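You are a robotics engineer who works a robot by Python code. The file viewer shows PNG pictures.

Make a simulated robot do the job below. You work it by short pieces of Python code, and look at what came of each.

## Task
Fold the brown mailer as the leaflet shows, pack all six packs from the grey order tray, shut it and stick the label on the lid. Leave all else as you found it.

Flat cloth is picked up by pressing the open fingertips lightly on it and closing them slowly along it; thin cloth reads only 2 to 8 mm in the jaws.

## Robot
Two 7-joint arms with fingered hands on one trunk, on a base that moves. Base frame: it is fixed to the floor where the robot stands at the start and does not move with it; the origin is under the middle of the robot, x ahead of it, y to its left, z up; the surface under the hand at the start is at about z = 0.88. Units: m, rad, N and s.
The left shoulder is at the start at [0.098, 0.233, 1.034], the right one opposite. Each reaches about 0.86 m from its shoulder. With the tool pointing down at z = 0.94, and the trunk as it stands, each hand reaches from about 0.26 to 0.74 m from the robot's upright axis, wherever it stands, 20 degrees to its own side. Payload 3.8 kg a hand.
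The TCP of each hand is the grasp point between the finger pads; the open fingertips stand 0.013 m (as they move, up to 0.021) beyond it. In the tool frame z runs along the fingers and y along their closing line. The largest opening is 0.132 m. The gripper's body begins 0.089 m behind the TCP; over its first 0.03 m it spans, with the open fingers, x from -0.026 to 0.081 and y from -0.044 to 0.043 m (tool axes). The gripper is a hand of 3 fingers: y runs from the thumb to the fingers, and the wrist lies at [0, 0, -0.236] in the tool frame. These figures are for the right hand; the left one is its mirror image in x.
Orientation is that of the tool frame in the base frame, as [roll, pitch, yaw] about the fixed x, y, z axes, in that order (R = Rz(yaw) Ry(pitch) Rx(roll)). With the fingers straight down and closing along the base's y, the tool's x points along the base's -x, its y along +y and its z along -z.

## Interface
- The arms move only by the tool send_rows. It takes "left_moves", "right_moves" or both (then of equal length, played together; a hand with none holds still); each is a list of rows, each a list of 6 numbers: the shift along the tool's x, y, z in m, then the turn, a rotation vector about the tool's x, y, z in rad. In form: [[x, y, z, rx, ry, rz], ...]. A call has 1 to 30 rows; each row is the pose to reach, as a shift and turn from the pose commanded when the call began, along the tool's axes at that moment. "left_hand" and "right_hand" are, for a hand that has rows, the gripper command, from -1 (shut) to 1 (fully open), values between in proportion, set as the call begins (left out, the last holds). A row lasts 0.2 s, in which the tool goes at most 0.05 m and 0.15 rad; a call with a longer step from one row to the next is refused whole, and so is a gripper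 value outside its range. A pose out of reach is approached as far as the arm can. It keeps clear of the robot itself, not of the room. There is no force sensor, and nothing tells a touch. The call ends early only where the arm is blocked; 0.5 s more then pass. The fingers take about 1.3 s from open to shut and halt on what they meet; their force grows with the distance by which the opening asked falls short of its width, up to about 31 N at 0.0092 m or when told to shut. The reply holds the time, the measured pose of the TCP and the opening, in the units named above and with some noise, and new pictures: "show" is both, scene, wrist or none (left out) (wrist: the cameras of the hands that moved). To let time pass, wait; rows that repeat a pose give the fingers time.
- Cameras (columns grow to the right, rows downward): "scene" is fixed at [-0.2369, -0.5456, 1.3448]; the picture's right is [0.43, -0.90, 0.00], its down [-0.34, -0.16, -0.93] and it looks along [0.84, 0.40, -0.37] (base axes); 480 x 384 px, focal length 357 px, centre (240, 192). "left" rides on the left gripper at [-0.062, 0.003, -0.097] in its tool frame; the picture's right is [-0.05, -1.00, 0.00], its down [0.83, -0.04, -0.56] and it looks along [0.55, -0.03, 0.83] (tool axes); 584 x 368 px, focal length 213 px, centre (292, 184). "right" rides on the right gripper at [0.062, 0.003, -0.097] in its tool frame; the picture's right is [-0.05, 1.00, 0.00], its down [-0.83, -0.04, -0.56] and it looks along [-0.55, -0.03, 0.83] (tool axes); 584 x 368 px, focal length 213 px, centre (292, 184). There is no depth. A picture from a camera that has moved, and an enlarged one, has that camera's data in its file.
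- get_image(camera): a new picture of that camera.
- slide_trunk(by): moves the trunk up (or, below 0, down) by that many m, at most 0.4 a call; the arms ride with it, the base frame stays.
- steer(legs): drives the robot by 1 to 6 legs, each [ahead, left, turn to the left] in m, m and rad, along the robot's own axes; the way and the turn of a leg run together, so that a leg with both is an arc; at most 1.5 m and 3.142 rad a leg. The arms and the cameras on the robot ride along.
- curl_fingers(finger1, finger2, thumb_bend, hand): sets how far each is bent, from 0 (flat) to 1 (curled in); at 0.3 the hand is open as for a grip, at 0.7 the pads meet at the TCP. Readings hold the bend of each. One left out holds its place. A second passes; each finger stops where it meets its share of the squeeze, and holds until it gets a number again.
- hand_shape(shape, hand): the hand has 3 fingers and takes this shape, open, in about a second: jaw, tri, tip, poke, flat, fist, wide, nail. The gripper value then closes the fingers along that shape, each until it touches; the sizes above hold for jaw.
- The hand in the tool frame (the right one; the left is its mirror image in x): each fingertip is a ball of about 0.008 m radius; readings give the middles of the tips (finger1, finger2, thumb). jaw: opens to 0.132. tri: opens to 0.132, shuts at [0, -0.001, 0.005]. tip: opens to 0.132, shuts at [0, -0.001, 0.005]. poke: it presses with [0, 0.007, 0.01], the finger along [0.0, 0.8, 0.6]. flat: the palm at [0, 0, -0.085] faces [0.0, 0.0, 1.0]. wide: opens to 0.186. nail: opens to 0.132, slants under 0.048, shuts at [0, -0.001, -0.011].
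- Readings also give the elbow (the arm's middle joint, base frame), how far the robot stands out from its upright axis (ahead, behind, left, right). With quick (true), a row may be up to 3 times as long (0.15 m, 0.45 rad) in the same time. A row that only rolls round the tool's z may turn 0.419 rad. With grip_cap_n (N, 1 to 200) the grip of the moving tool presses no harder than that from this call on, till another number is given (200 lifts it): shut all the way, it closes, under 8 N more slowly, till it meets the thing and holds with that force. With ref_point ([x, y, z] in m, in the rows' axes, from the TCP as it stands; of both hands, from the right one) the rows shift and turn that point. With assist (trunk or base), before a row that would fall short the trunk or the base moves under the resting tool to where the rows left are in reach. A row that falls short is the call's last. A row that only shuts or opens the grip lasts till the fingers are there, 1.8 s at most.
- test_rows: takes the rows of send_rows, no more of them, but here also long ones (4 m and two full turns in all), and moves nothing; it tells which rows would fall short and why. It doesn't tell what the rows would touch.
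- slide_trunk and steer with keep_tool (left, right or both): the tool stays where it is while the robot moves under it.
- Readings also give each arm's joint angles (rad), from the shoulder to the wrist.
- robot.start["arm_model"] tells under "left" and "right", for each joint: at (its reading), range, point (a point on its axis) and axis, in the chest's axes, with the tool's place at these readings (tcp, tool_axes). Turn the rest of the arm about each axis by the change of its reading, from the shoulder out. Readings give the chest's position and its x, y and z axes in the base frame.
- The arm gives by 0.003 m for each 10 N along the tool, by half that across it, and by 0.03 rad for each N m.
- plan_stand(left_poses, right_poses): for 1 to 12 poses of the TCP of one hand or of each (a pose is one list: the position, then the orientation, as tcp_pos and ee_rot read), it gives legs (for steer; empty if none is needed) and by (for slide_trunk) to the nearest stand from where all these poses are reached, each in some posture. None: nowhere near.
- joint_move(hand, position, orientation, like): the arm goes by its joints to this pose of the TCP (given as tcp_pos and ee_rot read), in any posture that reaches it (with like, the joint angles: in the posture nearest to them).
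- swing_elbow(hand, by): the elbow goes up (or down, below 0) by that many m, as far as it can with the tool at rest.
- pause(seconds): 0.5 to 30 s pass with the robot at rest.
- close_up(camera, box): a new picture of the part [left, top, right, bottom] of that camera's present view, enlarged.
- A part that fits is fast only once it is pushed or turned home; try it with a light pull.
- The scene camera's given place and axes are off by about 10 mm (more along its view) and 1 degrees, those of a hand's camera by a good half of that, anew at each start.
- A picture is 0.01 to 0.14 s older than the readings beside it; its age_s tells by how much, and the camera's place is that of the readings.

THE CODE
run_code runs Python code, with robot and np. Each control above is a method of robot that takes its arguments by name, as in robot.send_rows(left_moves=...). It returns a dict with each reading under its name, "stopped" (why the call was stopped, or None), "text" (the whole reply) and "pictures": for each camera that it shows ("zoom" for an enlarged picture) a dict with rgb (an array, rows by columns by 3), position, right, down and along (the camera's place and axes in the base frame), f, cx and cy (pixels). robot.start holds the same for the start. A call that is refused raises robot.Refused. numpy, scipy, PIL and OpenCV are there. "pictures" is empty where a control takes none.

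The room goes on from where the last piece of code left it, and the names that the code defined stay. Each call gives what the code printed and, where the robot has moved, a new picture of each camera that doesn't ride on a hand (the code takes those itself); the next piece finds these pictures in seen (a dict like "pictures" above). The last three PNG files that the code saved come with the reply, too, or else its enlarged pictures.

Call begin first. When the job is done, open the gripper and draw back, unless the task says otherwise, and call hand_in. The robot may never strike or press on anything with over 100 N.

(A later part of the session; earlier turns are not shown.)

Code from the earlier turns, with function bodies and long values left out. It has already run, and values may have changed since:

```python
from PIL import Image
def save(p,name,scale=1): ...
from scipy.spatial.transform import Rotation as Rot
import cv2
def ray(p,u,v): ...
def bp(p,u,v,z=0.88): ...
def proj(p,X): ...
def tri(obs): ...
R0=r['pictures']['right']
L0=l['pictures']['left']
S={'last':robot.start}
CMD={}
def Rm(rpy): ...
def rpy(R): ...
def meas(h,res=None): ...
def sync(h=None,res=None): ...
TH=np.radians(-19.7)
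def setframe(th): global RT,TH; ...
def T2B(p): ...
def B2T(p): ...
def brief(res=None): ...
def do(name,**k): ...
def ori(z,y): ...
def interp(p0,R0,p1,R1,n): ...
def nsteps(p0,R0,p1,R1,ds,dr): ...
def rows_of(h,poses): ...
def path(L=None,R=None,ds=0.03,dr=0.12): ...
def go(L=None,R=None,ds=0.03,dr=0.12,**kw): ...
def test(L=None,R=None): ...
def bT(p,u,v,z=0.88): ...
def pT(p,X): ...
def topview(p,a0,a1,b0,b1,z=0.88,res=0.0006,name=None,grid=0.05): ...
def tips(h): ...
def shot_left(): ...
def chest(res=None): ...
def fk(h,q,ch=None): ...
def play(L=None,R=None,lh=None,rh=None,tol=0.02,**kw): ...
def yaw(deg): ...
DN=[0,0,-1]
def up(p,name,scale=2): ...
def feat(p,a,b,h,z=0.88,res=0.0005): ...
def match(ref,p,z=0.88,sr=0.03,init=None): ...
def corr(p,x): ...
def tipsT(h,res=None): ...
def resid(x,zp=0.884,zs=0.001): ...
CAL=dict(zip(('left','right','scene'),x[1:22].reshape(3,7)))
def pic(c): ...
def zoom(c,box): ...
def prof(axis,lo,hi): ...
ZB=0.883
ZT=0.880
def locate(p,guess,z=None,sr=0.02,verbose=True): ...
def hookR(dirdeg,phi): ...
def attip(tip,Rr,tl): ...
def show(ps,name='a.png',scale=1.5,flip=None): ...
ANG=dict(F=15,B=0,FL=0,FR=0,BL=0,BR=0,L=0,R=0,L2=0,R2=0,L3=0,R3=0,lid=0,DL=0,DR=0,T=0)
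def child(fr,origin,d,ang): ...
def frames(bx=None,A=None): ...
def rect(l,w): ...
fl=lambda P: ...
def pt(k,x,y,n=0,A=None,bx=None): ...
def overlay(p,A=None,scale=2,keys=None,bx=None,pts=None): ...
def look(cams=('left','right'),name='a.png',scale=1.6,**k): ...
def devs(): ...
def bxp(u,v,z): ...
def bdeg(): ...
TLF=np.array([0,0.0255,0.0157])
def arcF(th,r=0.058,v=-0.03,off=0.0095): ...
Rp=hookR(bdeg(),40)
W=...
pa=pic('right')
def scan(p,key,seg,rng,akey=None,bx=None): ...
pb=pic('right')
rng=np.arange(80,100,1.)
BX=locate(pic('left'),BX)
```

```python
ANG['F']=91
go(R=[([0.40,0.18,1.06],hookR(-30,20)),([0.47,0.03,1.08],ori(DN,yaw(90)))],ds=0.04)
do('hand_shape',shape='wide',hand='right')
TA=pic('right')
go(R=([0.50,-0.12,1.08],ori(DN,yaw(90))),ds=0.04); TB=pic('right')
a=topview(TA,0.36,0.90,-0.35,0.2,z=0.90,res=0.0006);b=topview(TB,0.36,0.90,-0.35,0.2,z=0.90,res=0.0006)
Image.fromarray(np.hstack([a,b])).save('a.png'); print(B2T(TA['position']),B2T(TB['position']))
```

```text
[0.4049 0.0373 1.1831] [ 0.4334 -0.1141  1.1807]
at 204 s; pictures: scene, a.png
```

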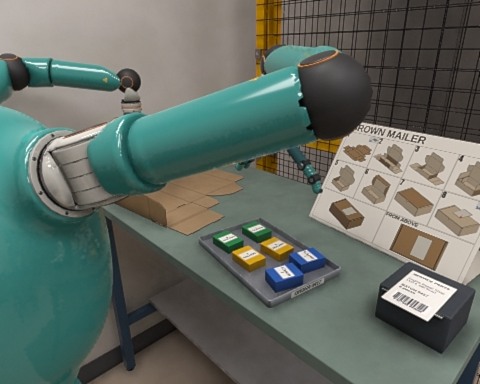

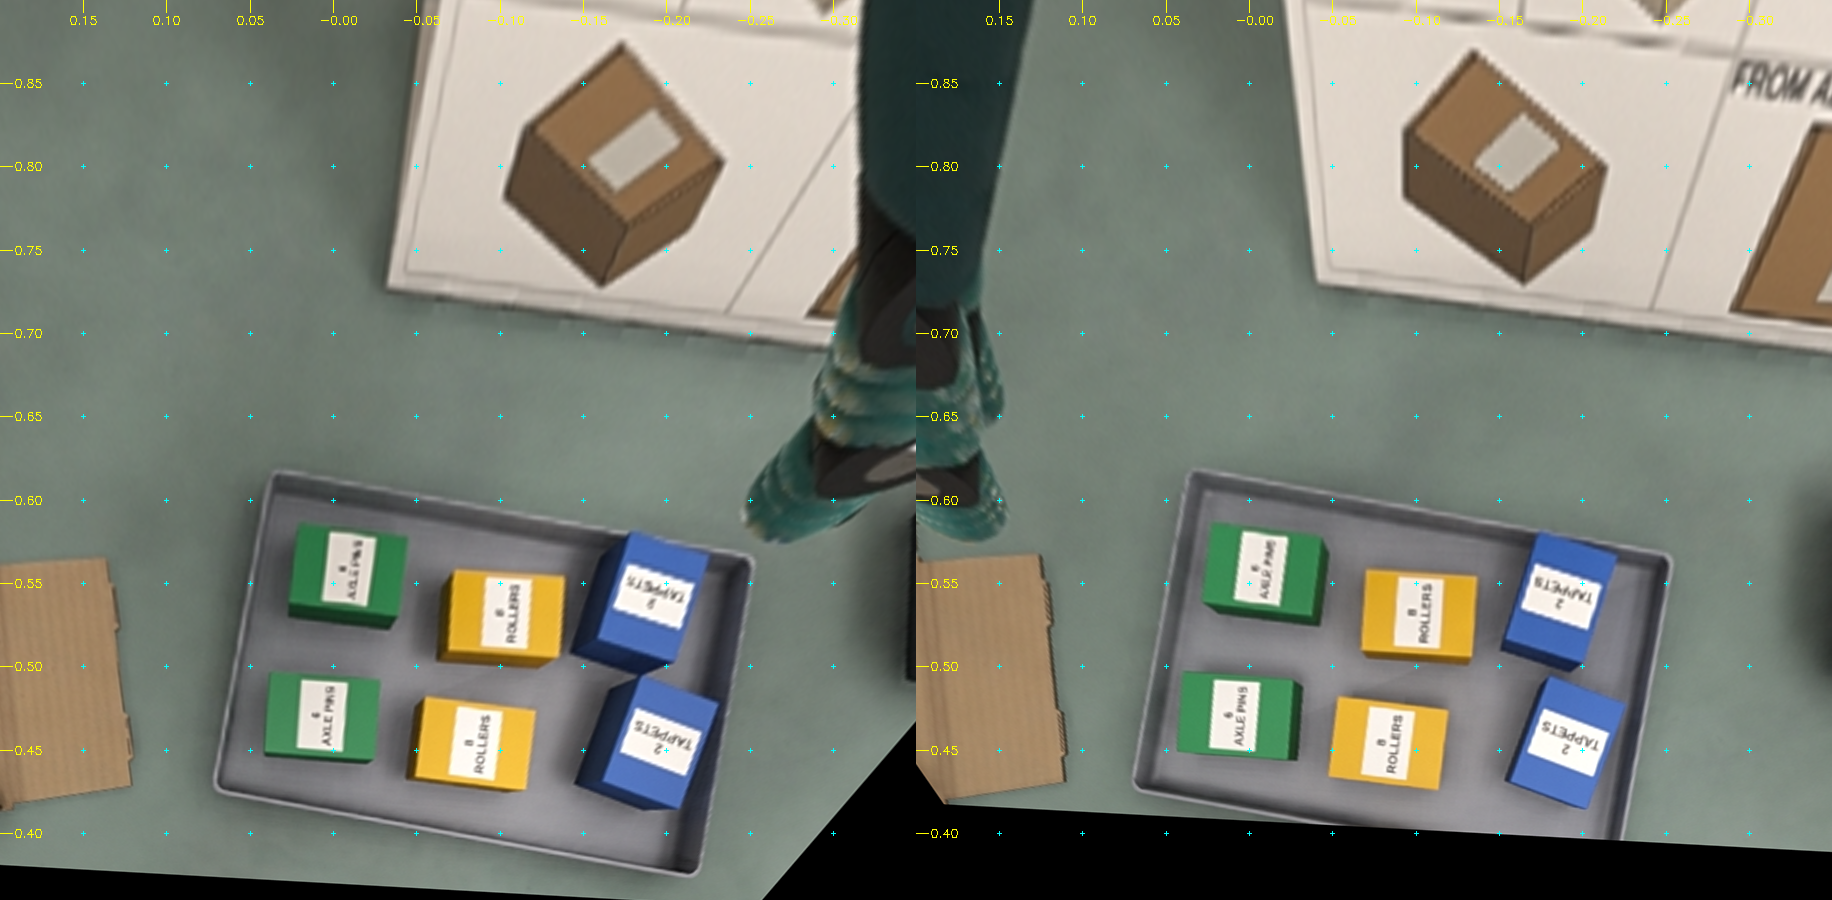

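```python
def steerT(da,db,turn=0.0,**k):
    hd=S['last']['robot x, y, heading'][2]; d=T2B([da,db,0]); c,s=np.cos(hd),np.sin(hd)
    res=do('steer',legs=[[float(c*d[0]+s*d[1]),float(-s*d[0]+c*d[1]),float(turn)]],**k); sync()
    print('robot T',B2T(np.r_[res['robot x, y, heading'][:2],0])[:2],'heading',np.degrees(res['robot x, y, heading'][2]-TH).round(1)); return res
do('hand_shape',shape='jaw',hand='right')
go(R=([0.50,0.0,1.10],ori(DN,yaw(100))),ds=0.04,rh=0)
steerT(-0.02,-0.06)
go(L=[([0.42,0.38,1.03],ori(DN,yaw(225))),(bxp(-0.079,0,1.0),ori(DN,yaw(180+bdeg())))],ds=0.03,lh=-0.3)
brief(); look(('left',))
```

```text
robot T [0.0197 0.0581] heading 19.8
l T [0.3976 0.3994 1.0002] z [ 0. -0. -1.] y [-0.99 -0.12 -0.  ] w 0.0459 elb [0.144 0.553 1.268] q [1.761, 1.107, -1.485, 1.747, -1.354, 1.433, 0.754]
r T [ 0.4815 -0.0595  1.0995] z [ 0.  0. -1.] y [-0.17  0.99  0.  ] w 0.0653 elb [ 0.367 -0.335  1.314] q [1.904, 1.459, -1.414, 1.979, 1.963, -1.606, -0.473]
at 211 s; pictures: scene, a.png
```

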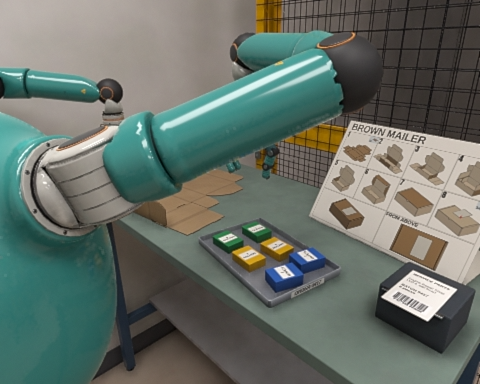

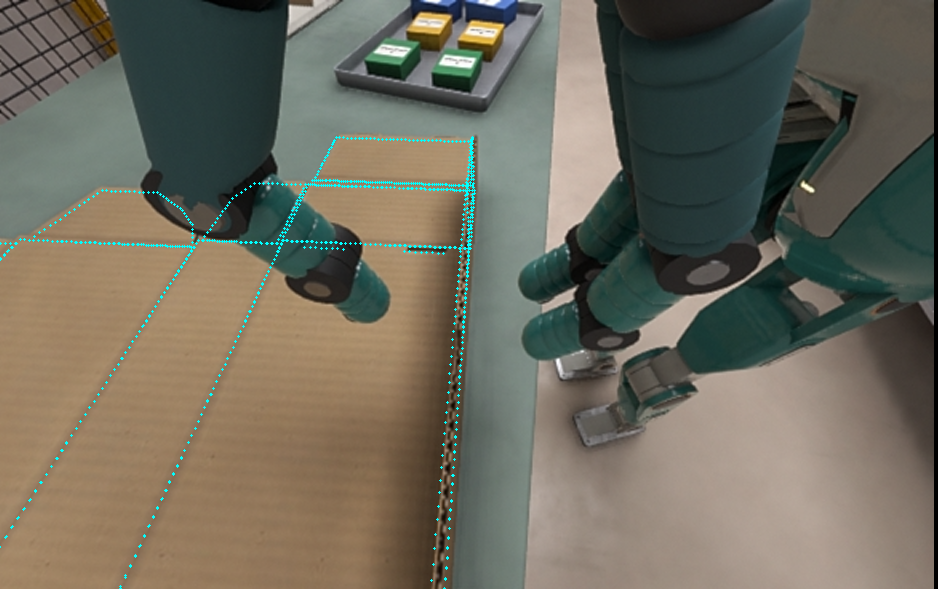

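```python
go(L=(bxp(-0.078,0,0.938),None),ds=0.02)
play(L=[CMD['left']]*6,lh=-1); print(S['last']['left_width'],tips('left'),*devs())
go(L=([0.465-0.078,0.365,0.938],ori(DN,yaw(180))),ds=0.01,dr=0.03)
print(S['last']['left_width'],tips('left'),*devs())
BX=np.array([0.465,0.365,0.0]); look(('left',))
```

```text
0.0002 [[-0.0124  0.0081  0.0046]
 [ 0.0122  0.0086  0.0054]
 [-0.0003 -0.0048  0.0032]] dL [ 0.0022  0.0011 -0.0013] dR [ 0.0002  0.0004 -0.0002]
0.0002 [[-0.0124  0.0081  0.0046]
 [ 0.0114  0.0077  0.0041]
 [-0.0003 -0.0048  0.0032]] dL [ 0.001   0.0016 -0.0003] dR [ 0.0003  0.0004 -0.0003]
at 216 s; pictures: scene, a.png
```

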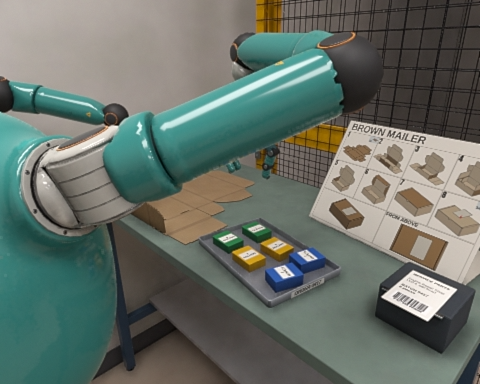

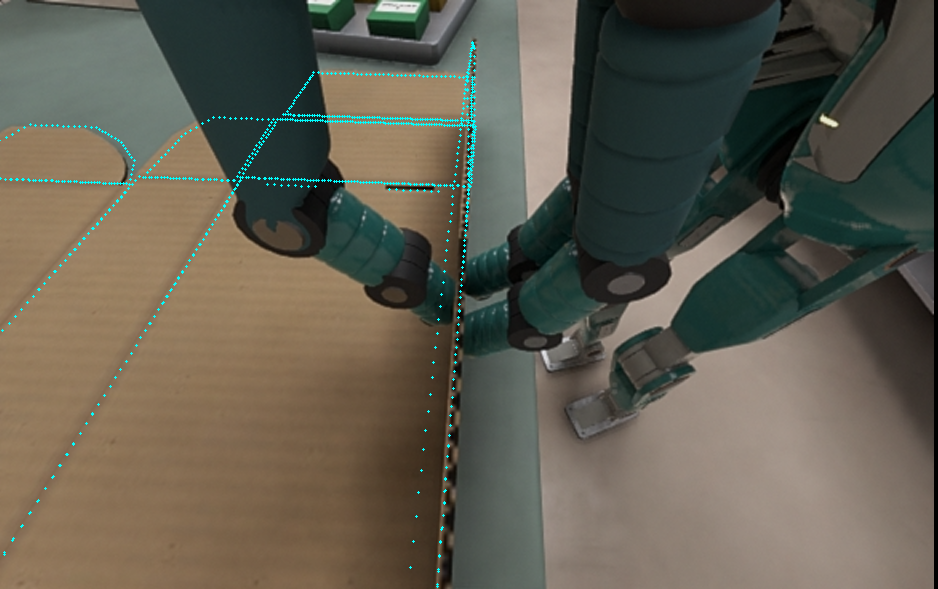

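```python
BX=np.array([0.468,0.365,0.0])
def lidR(thdeg,zd=(0.25,1,-0.15)):
    t=np.radians(thdeg); return ori(zd,[np.sin(t),0,-np.cos(t)])
Wp=[([0.58,0.05,1.06],ori([0.2,0.6,-0.8],[1,0,-0.2])),([0.655,0.13,0.975],lidR(15))]
print(test(R=Wp+[([0.686,0.265,0.965],lidR(15)),([0.56,0.265,1.02],lidR(90)),([0.44,0.265,0.98],lidR(145,(0.1,1,-0.15)))]))
```

```text
every row is in reach
right fingertips at the last pose, as now bent (base frame): [[0.521, 0.106, 1.019], [0.537, 0.096, 1.006], [0.481, 0.111, 0.945]]
at 216 s; pictures: scene
```

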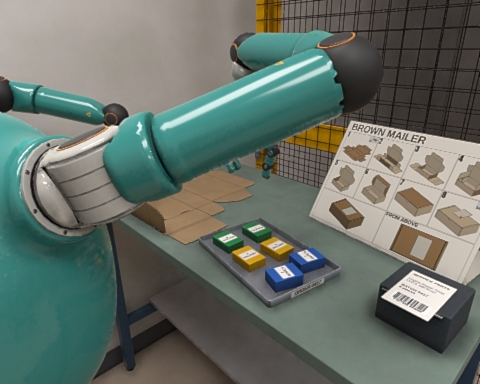

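```python
go(R=Wp,ds=0.03,rh=-0.1); brief()
def tiltL(psi,hand_frac=0.7,press=0.0015):
    ps=np.radians(psi); h=np.array([BX[0]-0.079-0.0015,0.365,ZT]); r=0.938-0.005-ZT-press
    c=h+np.array([-np.sin(ps),0,np.cos(ps)])*r
    ph=ps*hand_frac; Rr=ori([np.sin(ph),0,-np.cos(ph)],[-1,0,0])
    return attip(c,Rr,[0,0,0.005])
go(L=[tiltL(p) for p in (0,5,10,15,20,25)],ds=0.01); print(*devs()); brief()
look(('left','right'))
```

```text
l T [0.387  0.3663 0.9372] z [-0.  0. -1.] y [-1. -0.  0.] w 0.0002 elb [0.159 0.548 1.241] q [1.686, 1.037, -1.532, 1.831, -1.457, 1.328, 0.78]
r T [0.6544 0.132  0.9756] z [ 0.24  0.96 -0.15] y [ 0.21 -0.2  -0.96] w 0.0587 elb [ 0.38  -0.295  1.041] q [0.82, 0.932, -0.705, 1.421, 2.491, -0.496, 1.468]
dL [ 0.0027 -0.0004  0.0018] dR [-0.0008  0.0006  0.0005]
l T [0.367  0.3646 0.9332] z [ 0.31  0.   -0.95] y [-0.95 -0.   -0.31] w 0.0002 elb [0.104 0.582 1.24 ] q [1.614, 1.227, -1.532, 2.197, -1.847, 1.119, 1.061]
r T [0.6542 0.1306 0.9755] z [ 0.24  0.96 -0.15] y [ 0.21 -0.2  -0.96] w 0.0587 elb [ 0.38  -0.295  1.041] q [0.82, 0.932, -0.705, 1.421, 2.491, -0.496, 1.466]
at 226 s; pictures: scene, a.png
```

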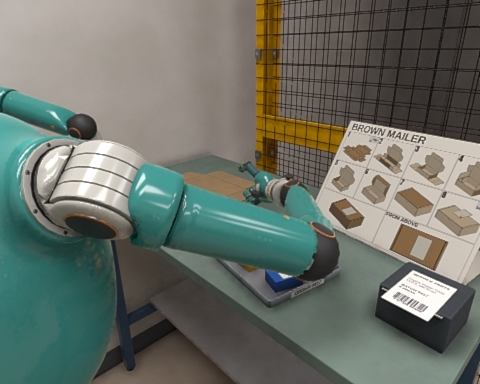

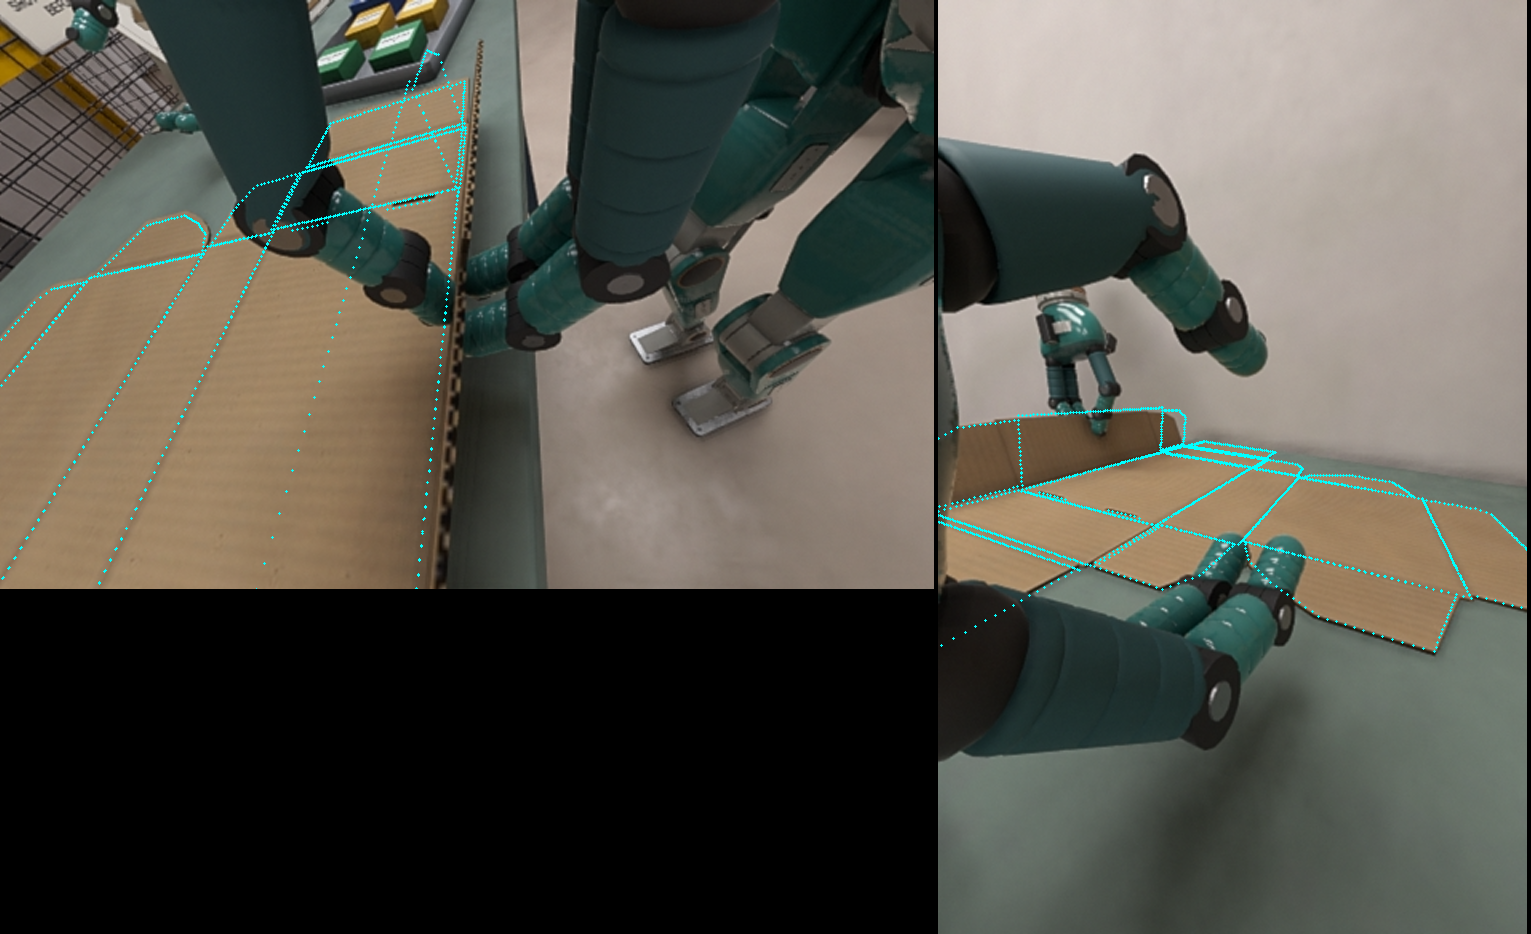

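```python
go(L=[tiltL(p,0.6) for p in (29,33,37)],ds=0.01); print(*devs()); brief()
look(('left','right'),scale=1.3,A={'F':55})
```

```text
dL [0.0005 0.0004 0.0021] dR [-0.0012  0.0002  0.0006]
l T [0.3551 0.3654 0.9279] z [ 0.38 -0.   -0.92] y [-0.92 -0.   -0.38] w 0.0002 elb [0.088 0.588 1.235] q [1.567, 1.276, -1.534, 2.293, -1.997, 1.082, 1.152]
r T [0.6538 0.1302 0.9756] z [ 0.24  0.96 -0.15] y [ 0.21 -0.2  -0.96] w 0.0587 elb [ 0.378 -0.298  1.04 ] q [0.819, 0.932, -0.705, 1.422, 2.491, -0.496, 1.466]
at 227 s; pictures: scene, a.png
```

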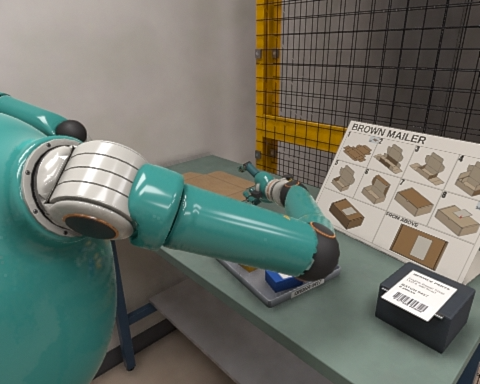

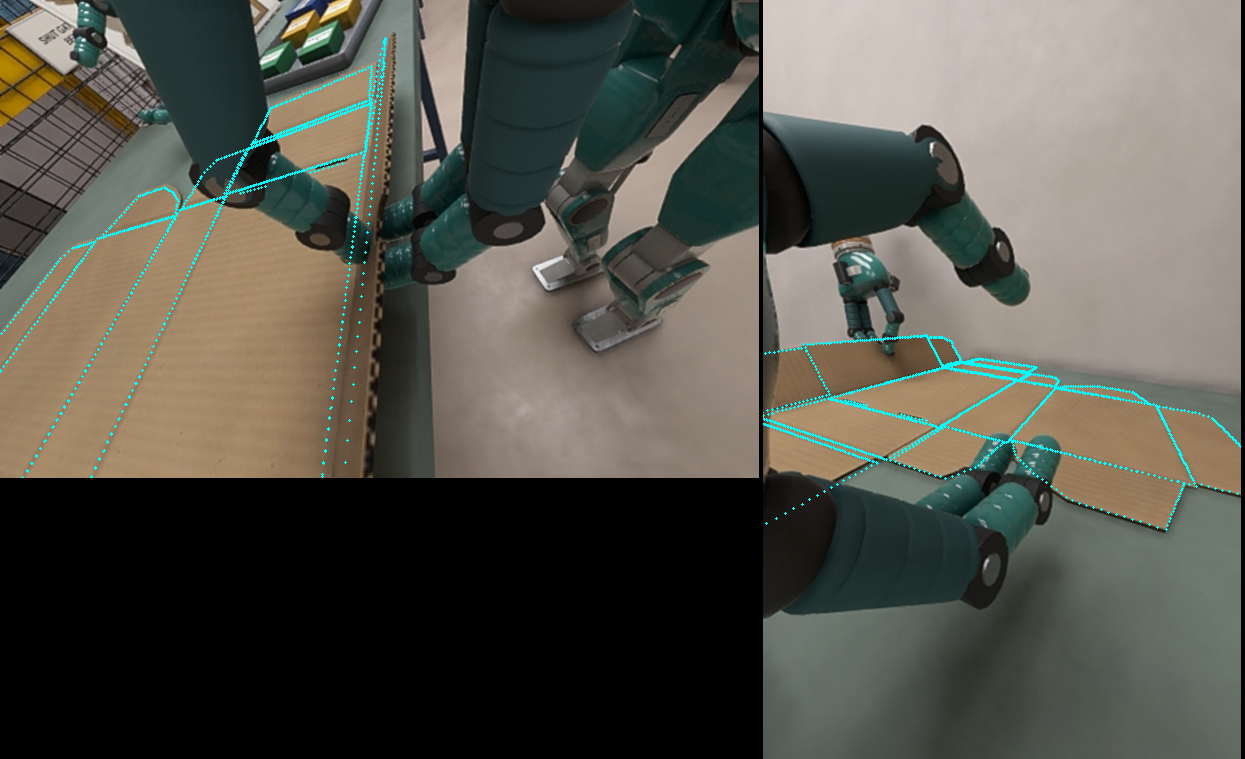

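```python
go(L=[tiltL(p,0.6) for p in (30,22,15)],ds=0.01)
play(L=[CMD['left']]*5,lh=-0.2)
p=pic('left'); rng=np.arange(60,100,2.)
print(np.c_[rng,scan(p,'F',[(0.073,-0.10),(0.073,-0.04)],rng)].round().astype(int).T)
look(('left',),scale=1.6,A={'F':80})
```

```text
[[ 60  62  64  66  68  70  72  74  76  78  80  82  84  86  88  90  92  94  96  98]
 [ 84  80  75  67  62  49  96  82  96 102 111 113 116 120 122 122 127 128 130 132]]
at 230 s; pictures: scene, a.png
```

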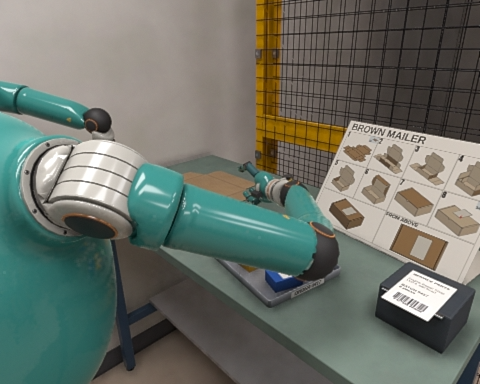

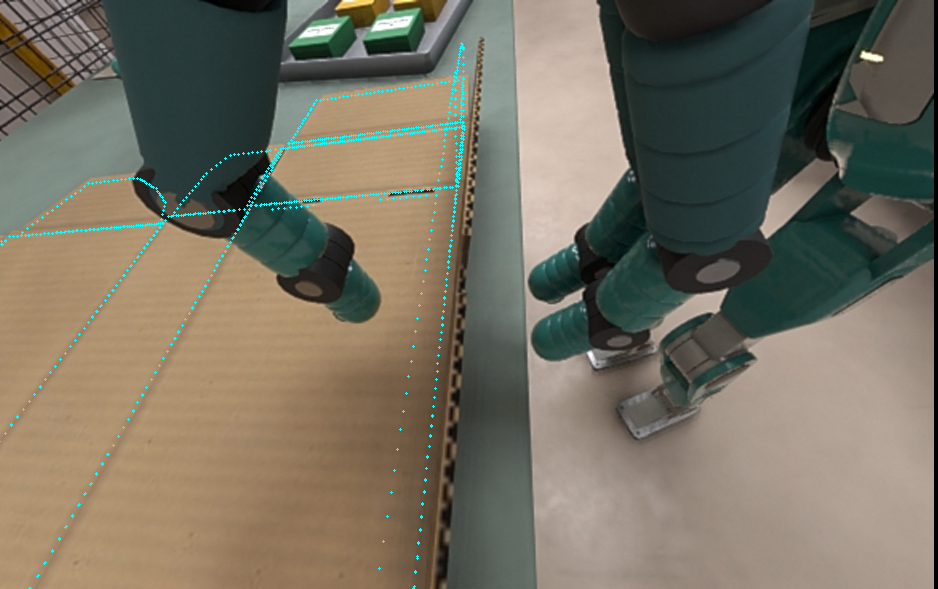

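```python
play(L=[CMD['left']]*6,lh=-1); print(S['last']['left_width'],tips('left'))
def liftL(al):
    a=np.radians(al); h=np.array([0.839-0.45*np.cos(a),0.365,ZB+0.45*np.sin(a)])
    w=np.radians(min(75+al,92)); c=h+0.051*np.array([-np.cos(w),0,np.sin(w)])
    ph=np.radians(max(9-al,0)); return attip(c,ori([np.sin(ph),0,-np.cos(ph)],[-1,0,0]),[0,0,0.005])
go(L=[liftL(a) for a in (1,3,6,9,12,15,18,21)],ds=0.015); print(*devs()); brief()
ps=[pic('left'),pic('right')]; show(ps,scale=1.3); S['pics']=ps
```

```text
0.0018 [[-0.0122  0.0078  0.004 ]
 [ 0.0124  0.0084  0.0045]
 [-0.0003 -0.0063  0.0027]]
dL [-0.0002  0.0009  0.0001] dR [-0.0004  0.0016  0.001 ]
l T [0.4205 0.3659 1.1003] z [-0.01 -0.   -1.  ] y [-1.   -0.    0.01] w 0.0017 elb [0.169 0.52  1.312] q [1.944, 1.009, -1.419, 1.58, -1.215, 1.623, 0.642]
r T [0.6546 0.1316 0.976 ] z [ 0.24  0.96 -0.15] y [ 0.21 -0.2  -0.96] w 0.0587 elb [ 0.381 -0.299  1.04 ] q [0.82, 0.935, -0.705, 1.426, 2.491, -0.494, 1.468]
at 236 s; pictures: scene, a.png
```

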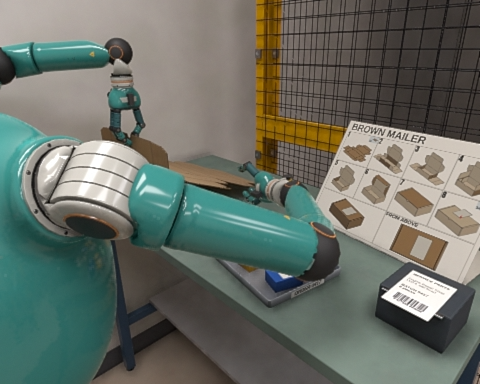

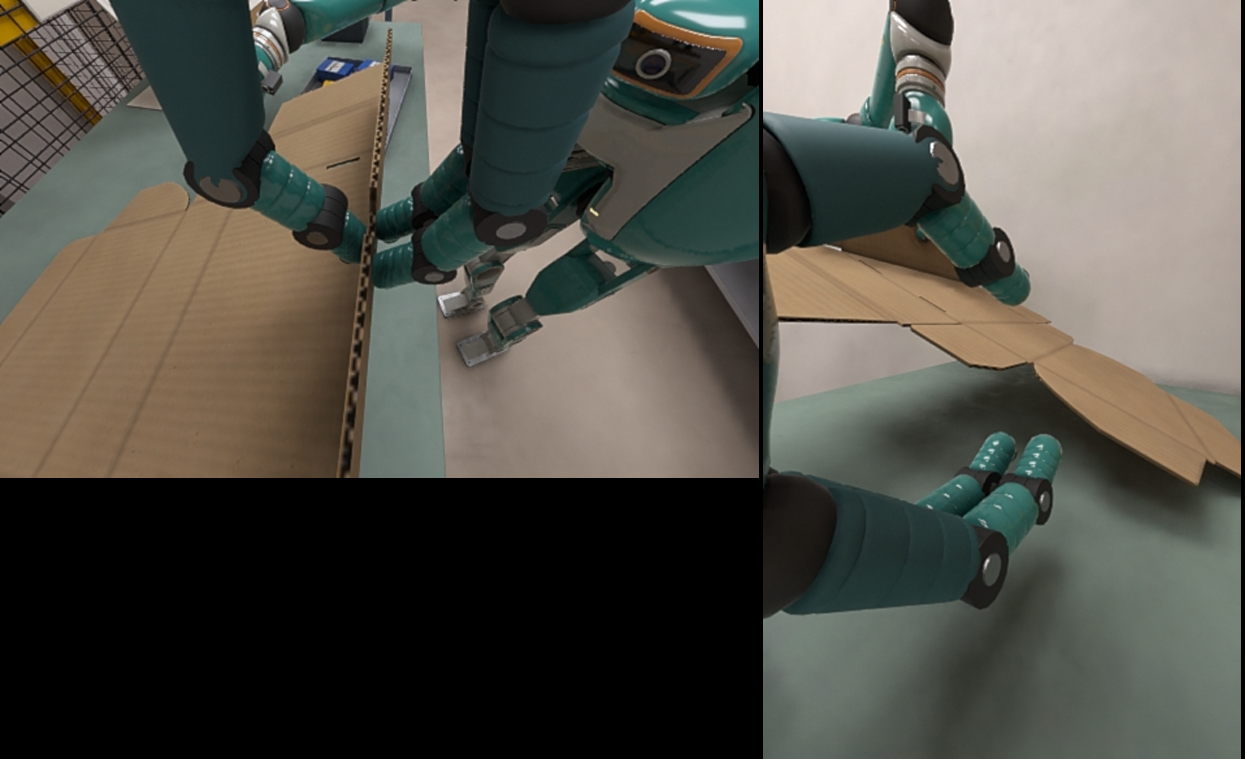

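```python
def frames(bx=None,A=None):
    bx=BX if bx is None else bx; A={**ANG,**(A or {})}
    dz,pit,rol=(list(bx[3:])+[0,0,0])[:3]
    M=Rot.from_euler('ZYX',[bx[2],pit,rol]).as_matrix(); f={}
    f['base']=(np.array([bx[0],bx[1],ZB-0.0015+dz]),M[:,0],M[:,1],M[:,2])
    f['F']=child(f['base'],(-0.079,0),(-1,0),A['F']); f['B']=child(f['base'],(0.079,0),(1,0),A['B'])
    f['FR']=child(f['F'],(0,0.1215),(0,1),A['FR']); f['FL']=child(f['F'],(0,-0.1215),(0,-1),A['FL'])
    f['BL']=child(f['B'],(0,0.1215),(0,1),A['BL']); f['BR']=child(f['B'],(0,-0.1215),(0,-1),A['BR'])
    f['lid']=child(f['B'],(0.072,0),(1,0),A['lid']); f['T']=child(f['lid'],(0.153,0),(1,0),A['T'])
    f['DL']=child(f['lid'],(0,0.1138),(0,1),A['DL']); f['DR']=child(f['lid'],(0,-0.1138),(0,-1),A['DR'])
    for k,sg in (('L',1),('R',-1)):
        f[k]=child(f['base'],(0,0.125*sg),(0,sg),A[k]); f[k+'2']=child(f[k],(0.072,0),(1,0),A[k+'2']); f[k+'3']=child(f[k+'2'],(0.007,0),(1,0),A[k+'3'])
    return f
al=np.radians(21); bl=[0.839-0.371*np.cos(al),0.365,0,0.371*np.sin(al),al]
show([overlay(S['pics'][1],{'F':71},1.6,bx=bl)],scale=1)
print(pt('lid',0.05,-0.1,bx=bl))
```

```text
[0.6803 0.265  0.9424]
at 236 s; pictures: a.png
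```

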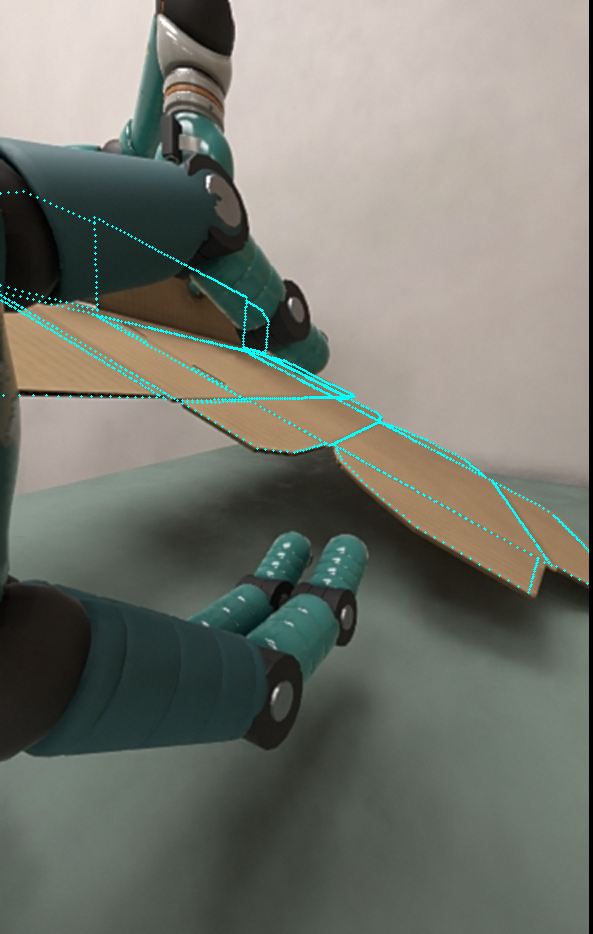

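```python
go(R=[([0.675,0.15,0.952],lidR(-10))],ds=0.02,rh=-0.3)
go(R=[([0.688,0.26,0.948],lidR(-10))],ds=0.015); print(*devs()); brief()
a=pic('right')
go(R=([0.688,0.26,0.975],lidR(-3)),ds=0.01)
go(L=[([0.41,0.365,1.04],None),([0.395,0.365,0.98],ori([0.1,0,-1],[-1,0,0])),([0.382,0.365,0.9385],ori([0.3,0,-1],[-1,0,0]))],R=[([0.688,0.26,0.975],lidR(0)),([0.688,0.26,0.975],lidR(8)),([0.688,0.26,0.975],lidR(14))],ds=0.012); print(*devs()); brief()
ps=[pic('left'),pic('right')]; show(ps+[a],scale=1.1); S['pics']=ps
```

```text
dL [-0.0002  0.0007 -0.0003] dR [-0.0006  0.0014 -0.0006]
l T [0.4204 0.3657 1.0999] z [-0.  0. -1.] y [-1. -0.  0.] w 0.0017 elb [0.166 0.522 1.312] q [1.941, 1.009, -1.421, 1.581, -1.215, 1.621, 0.642]
r T [0.6874 0.2614 0.9474] z [ 0.24  0.96 -0.15] y [-0.2  -0.1  -0.98] w 0.0459 elb [ 0.407 -0.159  1.018] q [1.031, 0.532, -0.71, 0.965, 2.34, -0.539, 1.843]
dL [ 0.0012  0.0029 -0.0008] dR [-0.0015  0.0019 -0.0013]
l T [0.3832 0.3679 0.9377] z [ 0.29 -0.   -0.96] y [-0.96  0.   -0.29] w 0.0012 elb [0.118 0.574 1.247] q [1.653, 1.19, -1.552, 2.119, -1.784, 1.114, 1.005]
r T [0.6865 0.2619 0.9737] z [ 0.24  0.96 -0.15] y [ 0.2  -0.2  -0.96] w 0.0457 elb [ 0.411 -0.168  1.028] q [1.047, 0.567, -0.707, 1.035, 2.251, -0.517, 1.566]
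at 244 s; pictures: scene, a.png
```

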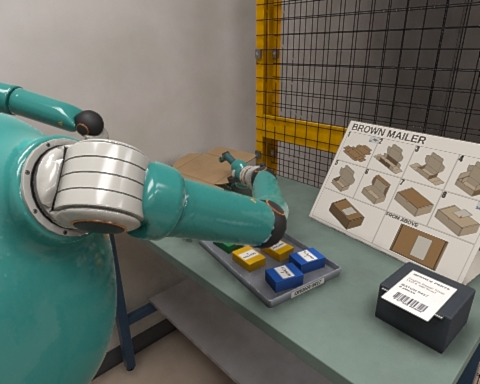

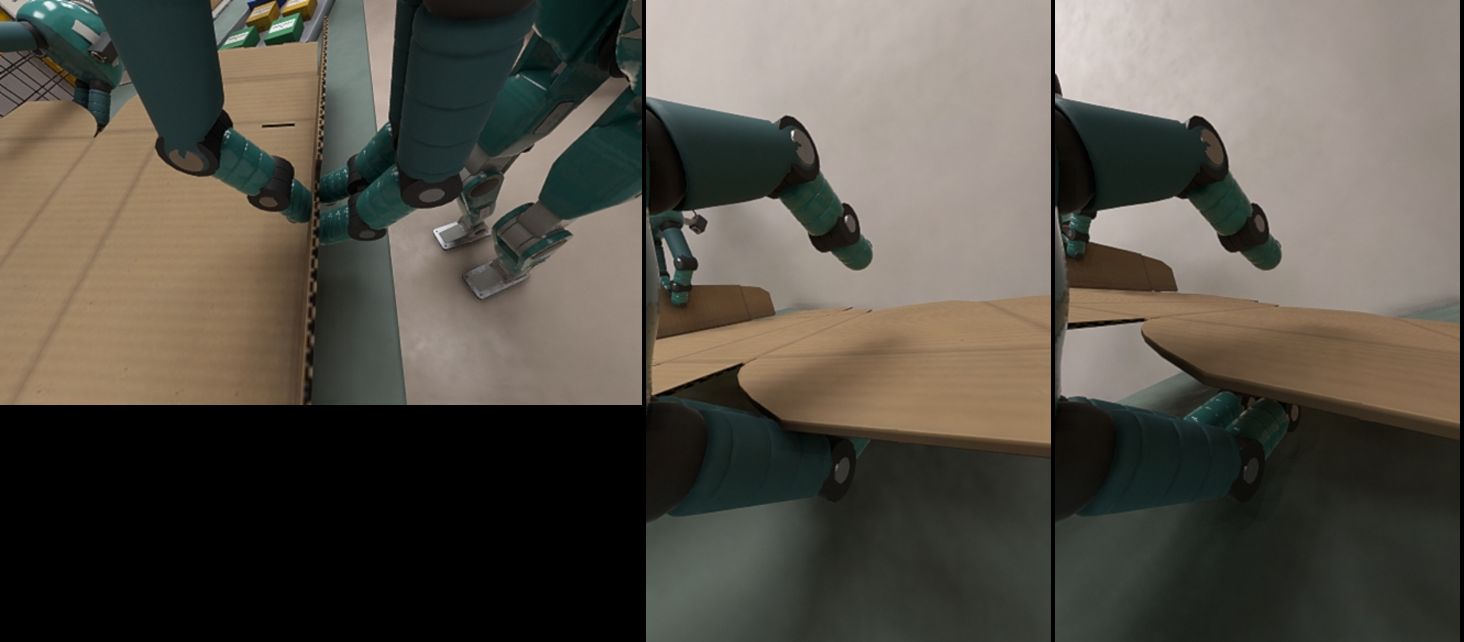

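```python
play(L=[CMD['left']]*5,lh=-0.1)
go(L=[([0.37,0.365,1.0],None),([0.42,0.365,1.03],ori(DN,yaw(220))),([0.465,0.365,1.02],ori(DN,yaw(270)))],ds=0.025)
play(L=[CMD['left']]*5,lh=1); brief()
al=np.radians(13); bl=[0.472,0.365,0,0.079*np.sin(al),-al]
look(('left',),A={'F':75},bx=bl,scale=2)
```

```text
l T [0.4646 0.3671 1.0201] z [-0.  0. -1.] y [-0. -1. -0.] w 0.1318 elb [0.199 0.5   1.285] q [1.887, 0.881, -1.58, 1.44, -1.257, 1.442, 2.131]
r T [0.6865 0.2618 0.9735] z [ 0.24  0.96 -0.15] y [ 0.2  -0.2  -0.96] w 0.046 elb [ 0.411 -0.167  1.031] q [1.049, 0.571, -0.709, 1.04, 2.251, -0.515, 1.571]
at 253 s; pictures: scene, a.png
```

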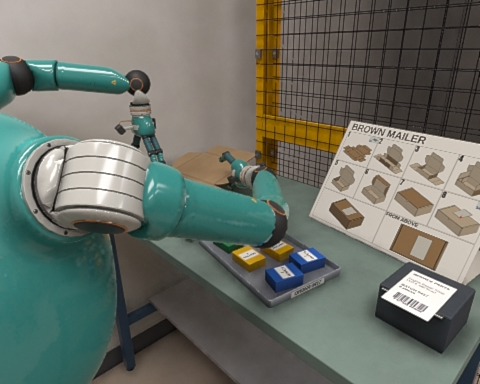

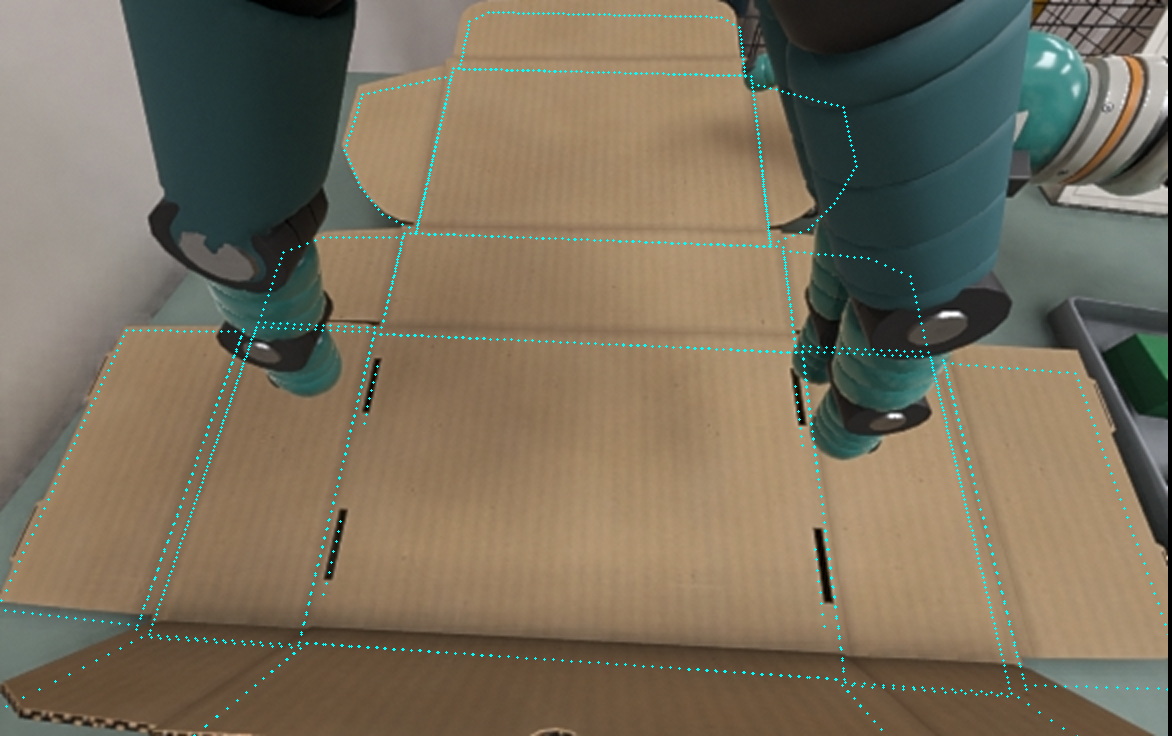

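```python
go(L=([0.483,0.365,0.925],None),ds=0.025)
go(L=([0.485,0.365,0.8885],None),R=([0.688,0.26,0.975],lidR(30)),ds=0.006); print(*devs())
p=pic('left'); b=locate(p,[0.483,0.364,0.01]); 
if b is not None: BX=b
ANG.update(F=73,B=28,lid=10)
look(('left','right'),scale=1.3)
```

```text
dev left [0.0013 0.0004 0.0045] 0.004
dL [0.0013 0.0004 0.0045] dR [-0.0013  0.0028 -0.002 ]
few slots [[-0.042  -0.1187]] [[0.4462 0.2445]]
at 256 s; pictures: scene, a.png
```

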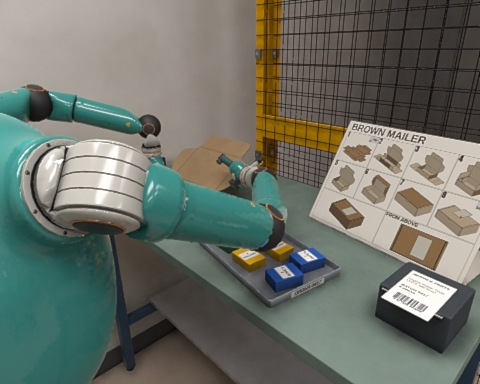

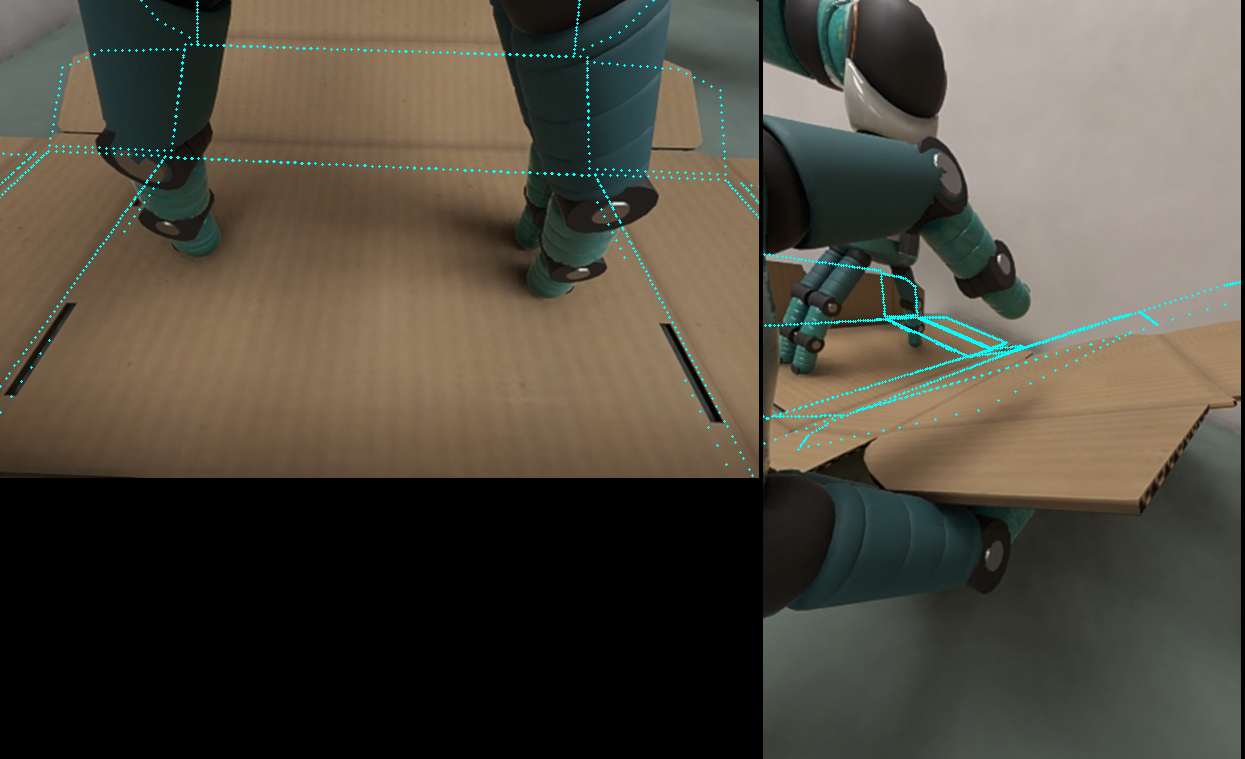

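```python
BX=np.array([0.488,0.363,0.012])
go(L=([0.485,0.365,0.887],None),ds=0.006)
TLJ=np.array([0,0.0176,0.005])
def arcB(th,x=0.075,lid=None):
    lid=min(8,max(0,(th-25)*0.3)) if lid is None else lid
    yz=0.25-0.15*np.clip((th-30)/90,0,1)
    return attip(pt('lid',x,-0.097,-0.0095,A={'B':th,'lid':lid}),lidR(th+lid,(yz,1,-0.15)),TLJ)
go(R=arcB(31),ds=0.004,rh=-0.7)
for t0,t1 in ((34,58),(61,85)):
    go(R=[arcB(t) for t in range(t0,t1+1,3)],ds=0.02); print(t1,*devs(),tips('right')[0])
brief()
ANG.update(B=85,lid=8)
look(('left','right'),scale=1.3)
```

```text
dev left [0.0013 0.0004 0.0058] 0.005
58 dL [0.0013 0.0006 0.006 ] dR [-0.0009  0.0019  0.0011] [0.0123 0.0171 0.0049]
85 dL [0.0013 0.0005 0.0061] dR [-0.0014  0.0014  0.0002] [0.0123 0.018  0.0059]
l T [0.4863 0.3655 0.8931] z [ 0.01 -0.   -1.  ] y [ 0. -1.  0.] w 0.1314 elb [0.226 0.488 1.218] q [1.691, 0.744, -1.637, 1.314, -1.381, 1.255, 2.107]
r T [0.5605 0.2661 1.0282] z [ 0.15  0.98 -0.15] y [ 0.99 -0.14  0.08] w 0.0205 elb [ 0.403 -0.238  1.042] q [0.969, 0.782, -0.805, 1.67, 1.681, -0.318, 0.925]
at 263 s; pictures: scene, a.png
```

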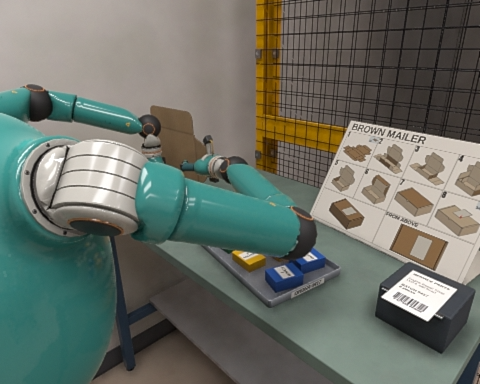

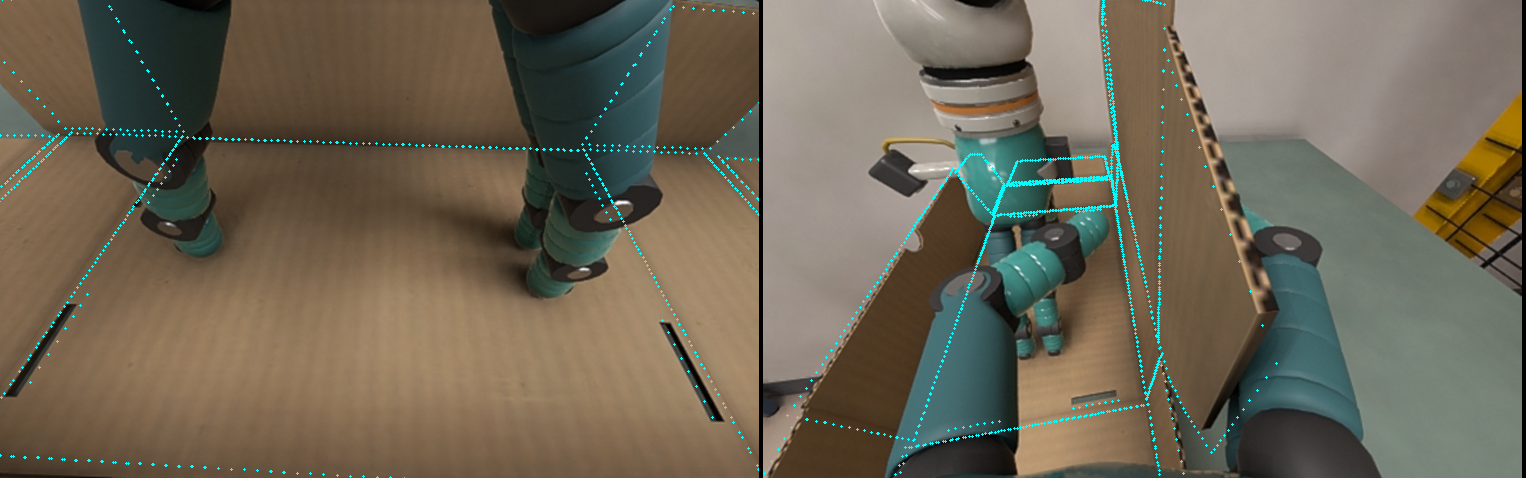

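```python
go(R=[arcB(t) for t in range(82,51,-5)],ds=0.02)
go(L=[([0.485,0.365,0.93],None),([0.475,0.40,1.02],None)],ds=0.025)
b=locate(pic('left'),BX); BX=b if b is not None else BX
Rl=ori(DN,yaw(180+bdeg()))
Wl=[([0.47,0.48,1.03],ori(DN,yaw(225))),(bxp(0,0.228,1.0),Rl),(bxp(0,0.228,0.92),Rl)]
print(test(L=Wl))
go(L=Wl[0],ds=0.03,lh=0.7); brief()
ANG.update(B=50,lid=2)
look(('left','right'),scale=1.3)
```

```text
box [0.4777 0.3689] 0.47 3 res 0.0005
every row is in reach
left fingertips at the last pose, as now bent (base frame): [[0.584, 0.438, 0.914], [0.577, 0.415, 0.914], [0.721, 0.378, 0.915]]
l T [0.4693 0.4813 1.0295] z [ 0.   -0.01 -1.  ] y [-0.71 -0.71  0.  ] w 0.1108 elb [0.175 0.53  1.273] q [1.796, 0.984, -1.515, 1.225, -1.295, 1.527, 1.042]
r T [0.6421 0.2684 1.0082] z [ 0.2   0.97 -0.15] y [ 0.84 -0.25 -0.48] w 0.0208 elb [ 0.406 -0.193  1.027] q [0.995, 0.635, -0.686, 1.319, 1.96, -0.457, 1.089]
at 269 s; pictures: scene, a.png
```

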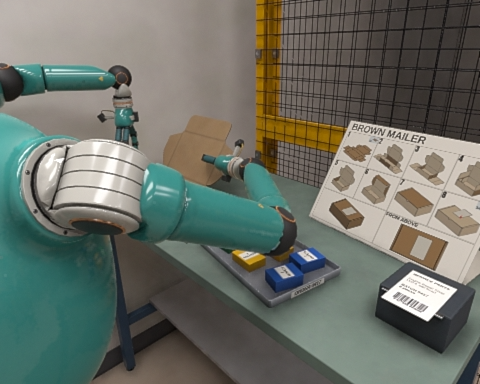

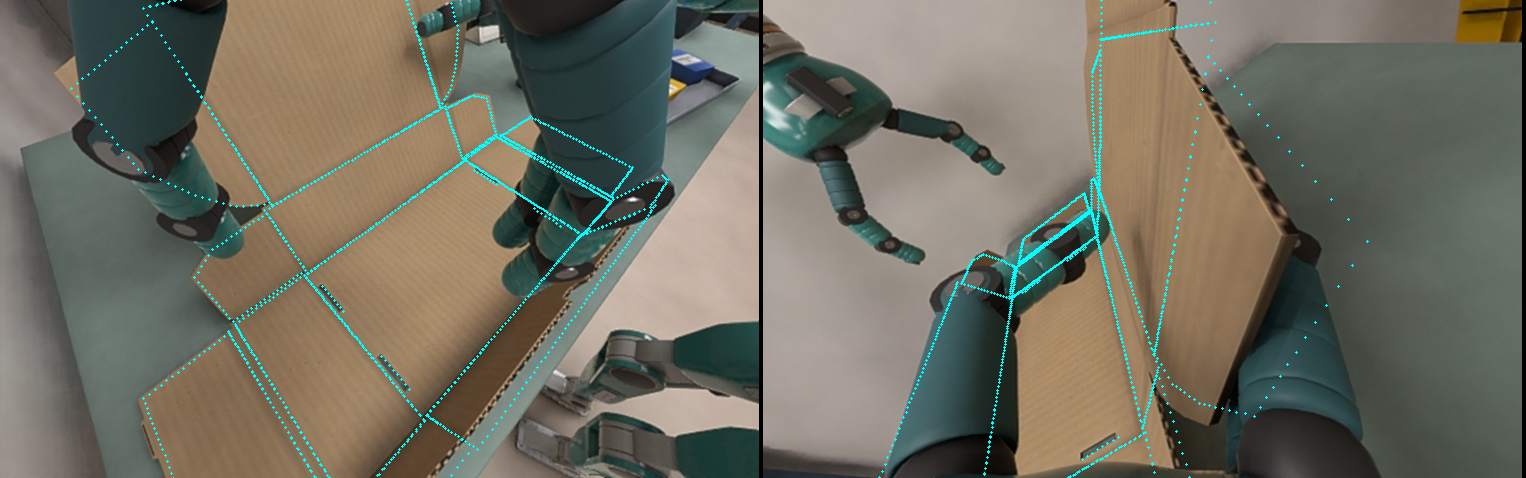

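```python
def line_bz(p,u0,u1,v):
    "scan a row for the dark skirting; return rays of both edges"
    g=np.asarray(p['rgb']).astype(float).mean(-1)[v-1:v+2].mean(0); s=g[u0:u1]; d=np.gradient(s)
    i=np.argmin(d); j=np.argmax(d); return [u0+i+.5,u0+j+.5]
L0c=corr(L0,CAL['left']);R0c=corr(R0,CAL['right'])
for nm,p,rows in (('L0',L0c,[(205,245,20),(195,230,80),(180,215,160)]),('R0',R0c,[(430,480,10),(415,460,40),(405,445,62)])):
    for u0,u1,v in rows:
        out=[]
        for u in line_bz(p,u0,u1,v):
            o,d=ray(p,u,v+.5);o=B2T(o);d=B2T(d); out.append((round(o[1],3),round(o[2],3),round(d[1]/-d[2],4),round(o[1]+o[2]*d[1]/-d[2],4)))
        print(nm,v,out)
```

```text
L0 20 [(np.float64(0.412), np.float64(1.149), np.float64(0.2761), np.float64(0.7289)), (np.float64(0.412), np.float64(1.149), np.float64(0.2486), np.float64(0.6973))]
L0 80 [(np.float64(0.412), np.float64(1.149), np.float64(0.2782), np.float64(0.7313)), (np.float64(0.412), np.float64(1.149), np.float64(0.2469), np.float64(0.6953))]
L0 160 [(np.float64(0.412), np.float64(1.149), np.float64(0.2772), np.float64(0.7302)), (np.float64(0.412), np.float64(1.149), np.float64(0.2484), np.float64(0.697))]
R0 10 [(np.float64(0.112), np.float64(1.122), np.float64(0.5244), np.float64(0.6998)), (np.float64(0.112), np.float64(1.122), np.float64(0.5805), np.float64(0.7627))]
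R0 40 [(np.float64(0.112), np.float64(1.122), np.float64(0.523), np.float64(0.6982)), (np.float64(0.112), np.float64(1.122), np.float64(0.579), np.float64(0.761))]
R0 62 [(np.float64(0.112), np.float64(1.122), np.float64(0.5236), np.float64(0.6989)), (np.float64(0.112), np.float64(1.122), np.float64(0.5786), np.float64(0.7605))]
at 269 s; pictures: none, as the robot has not moved
```

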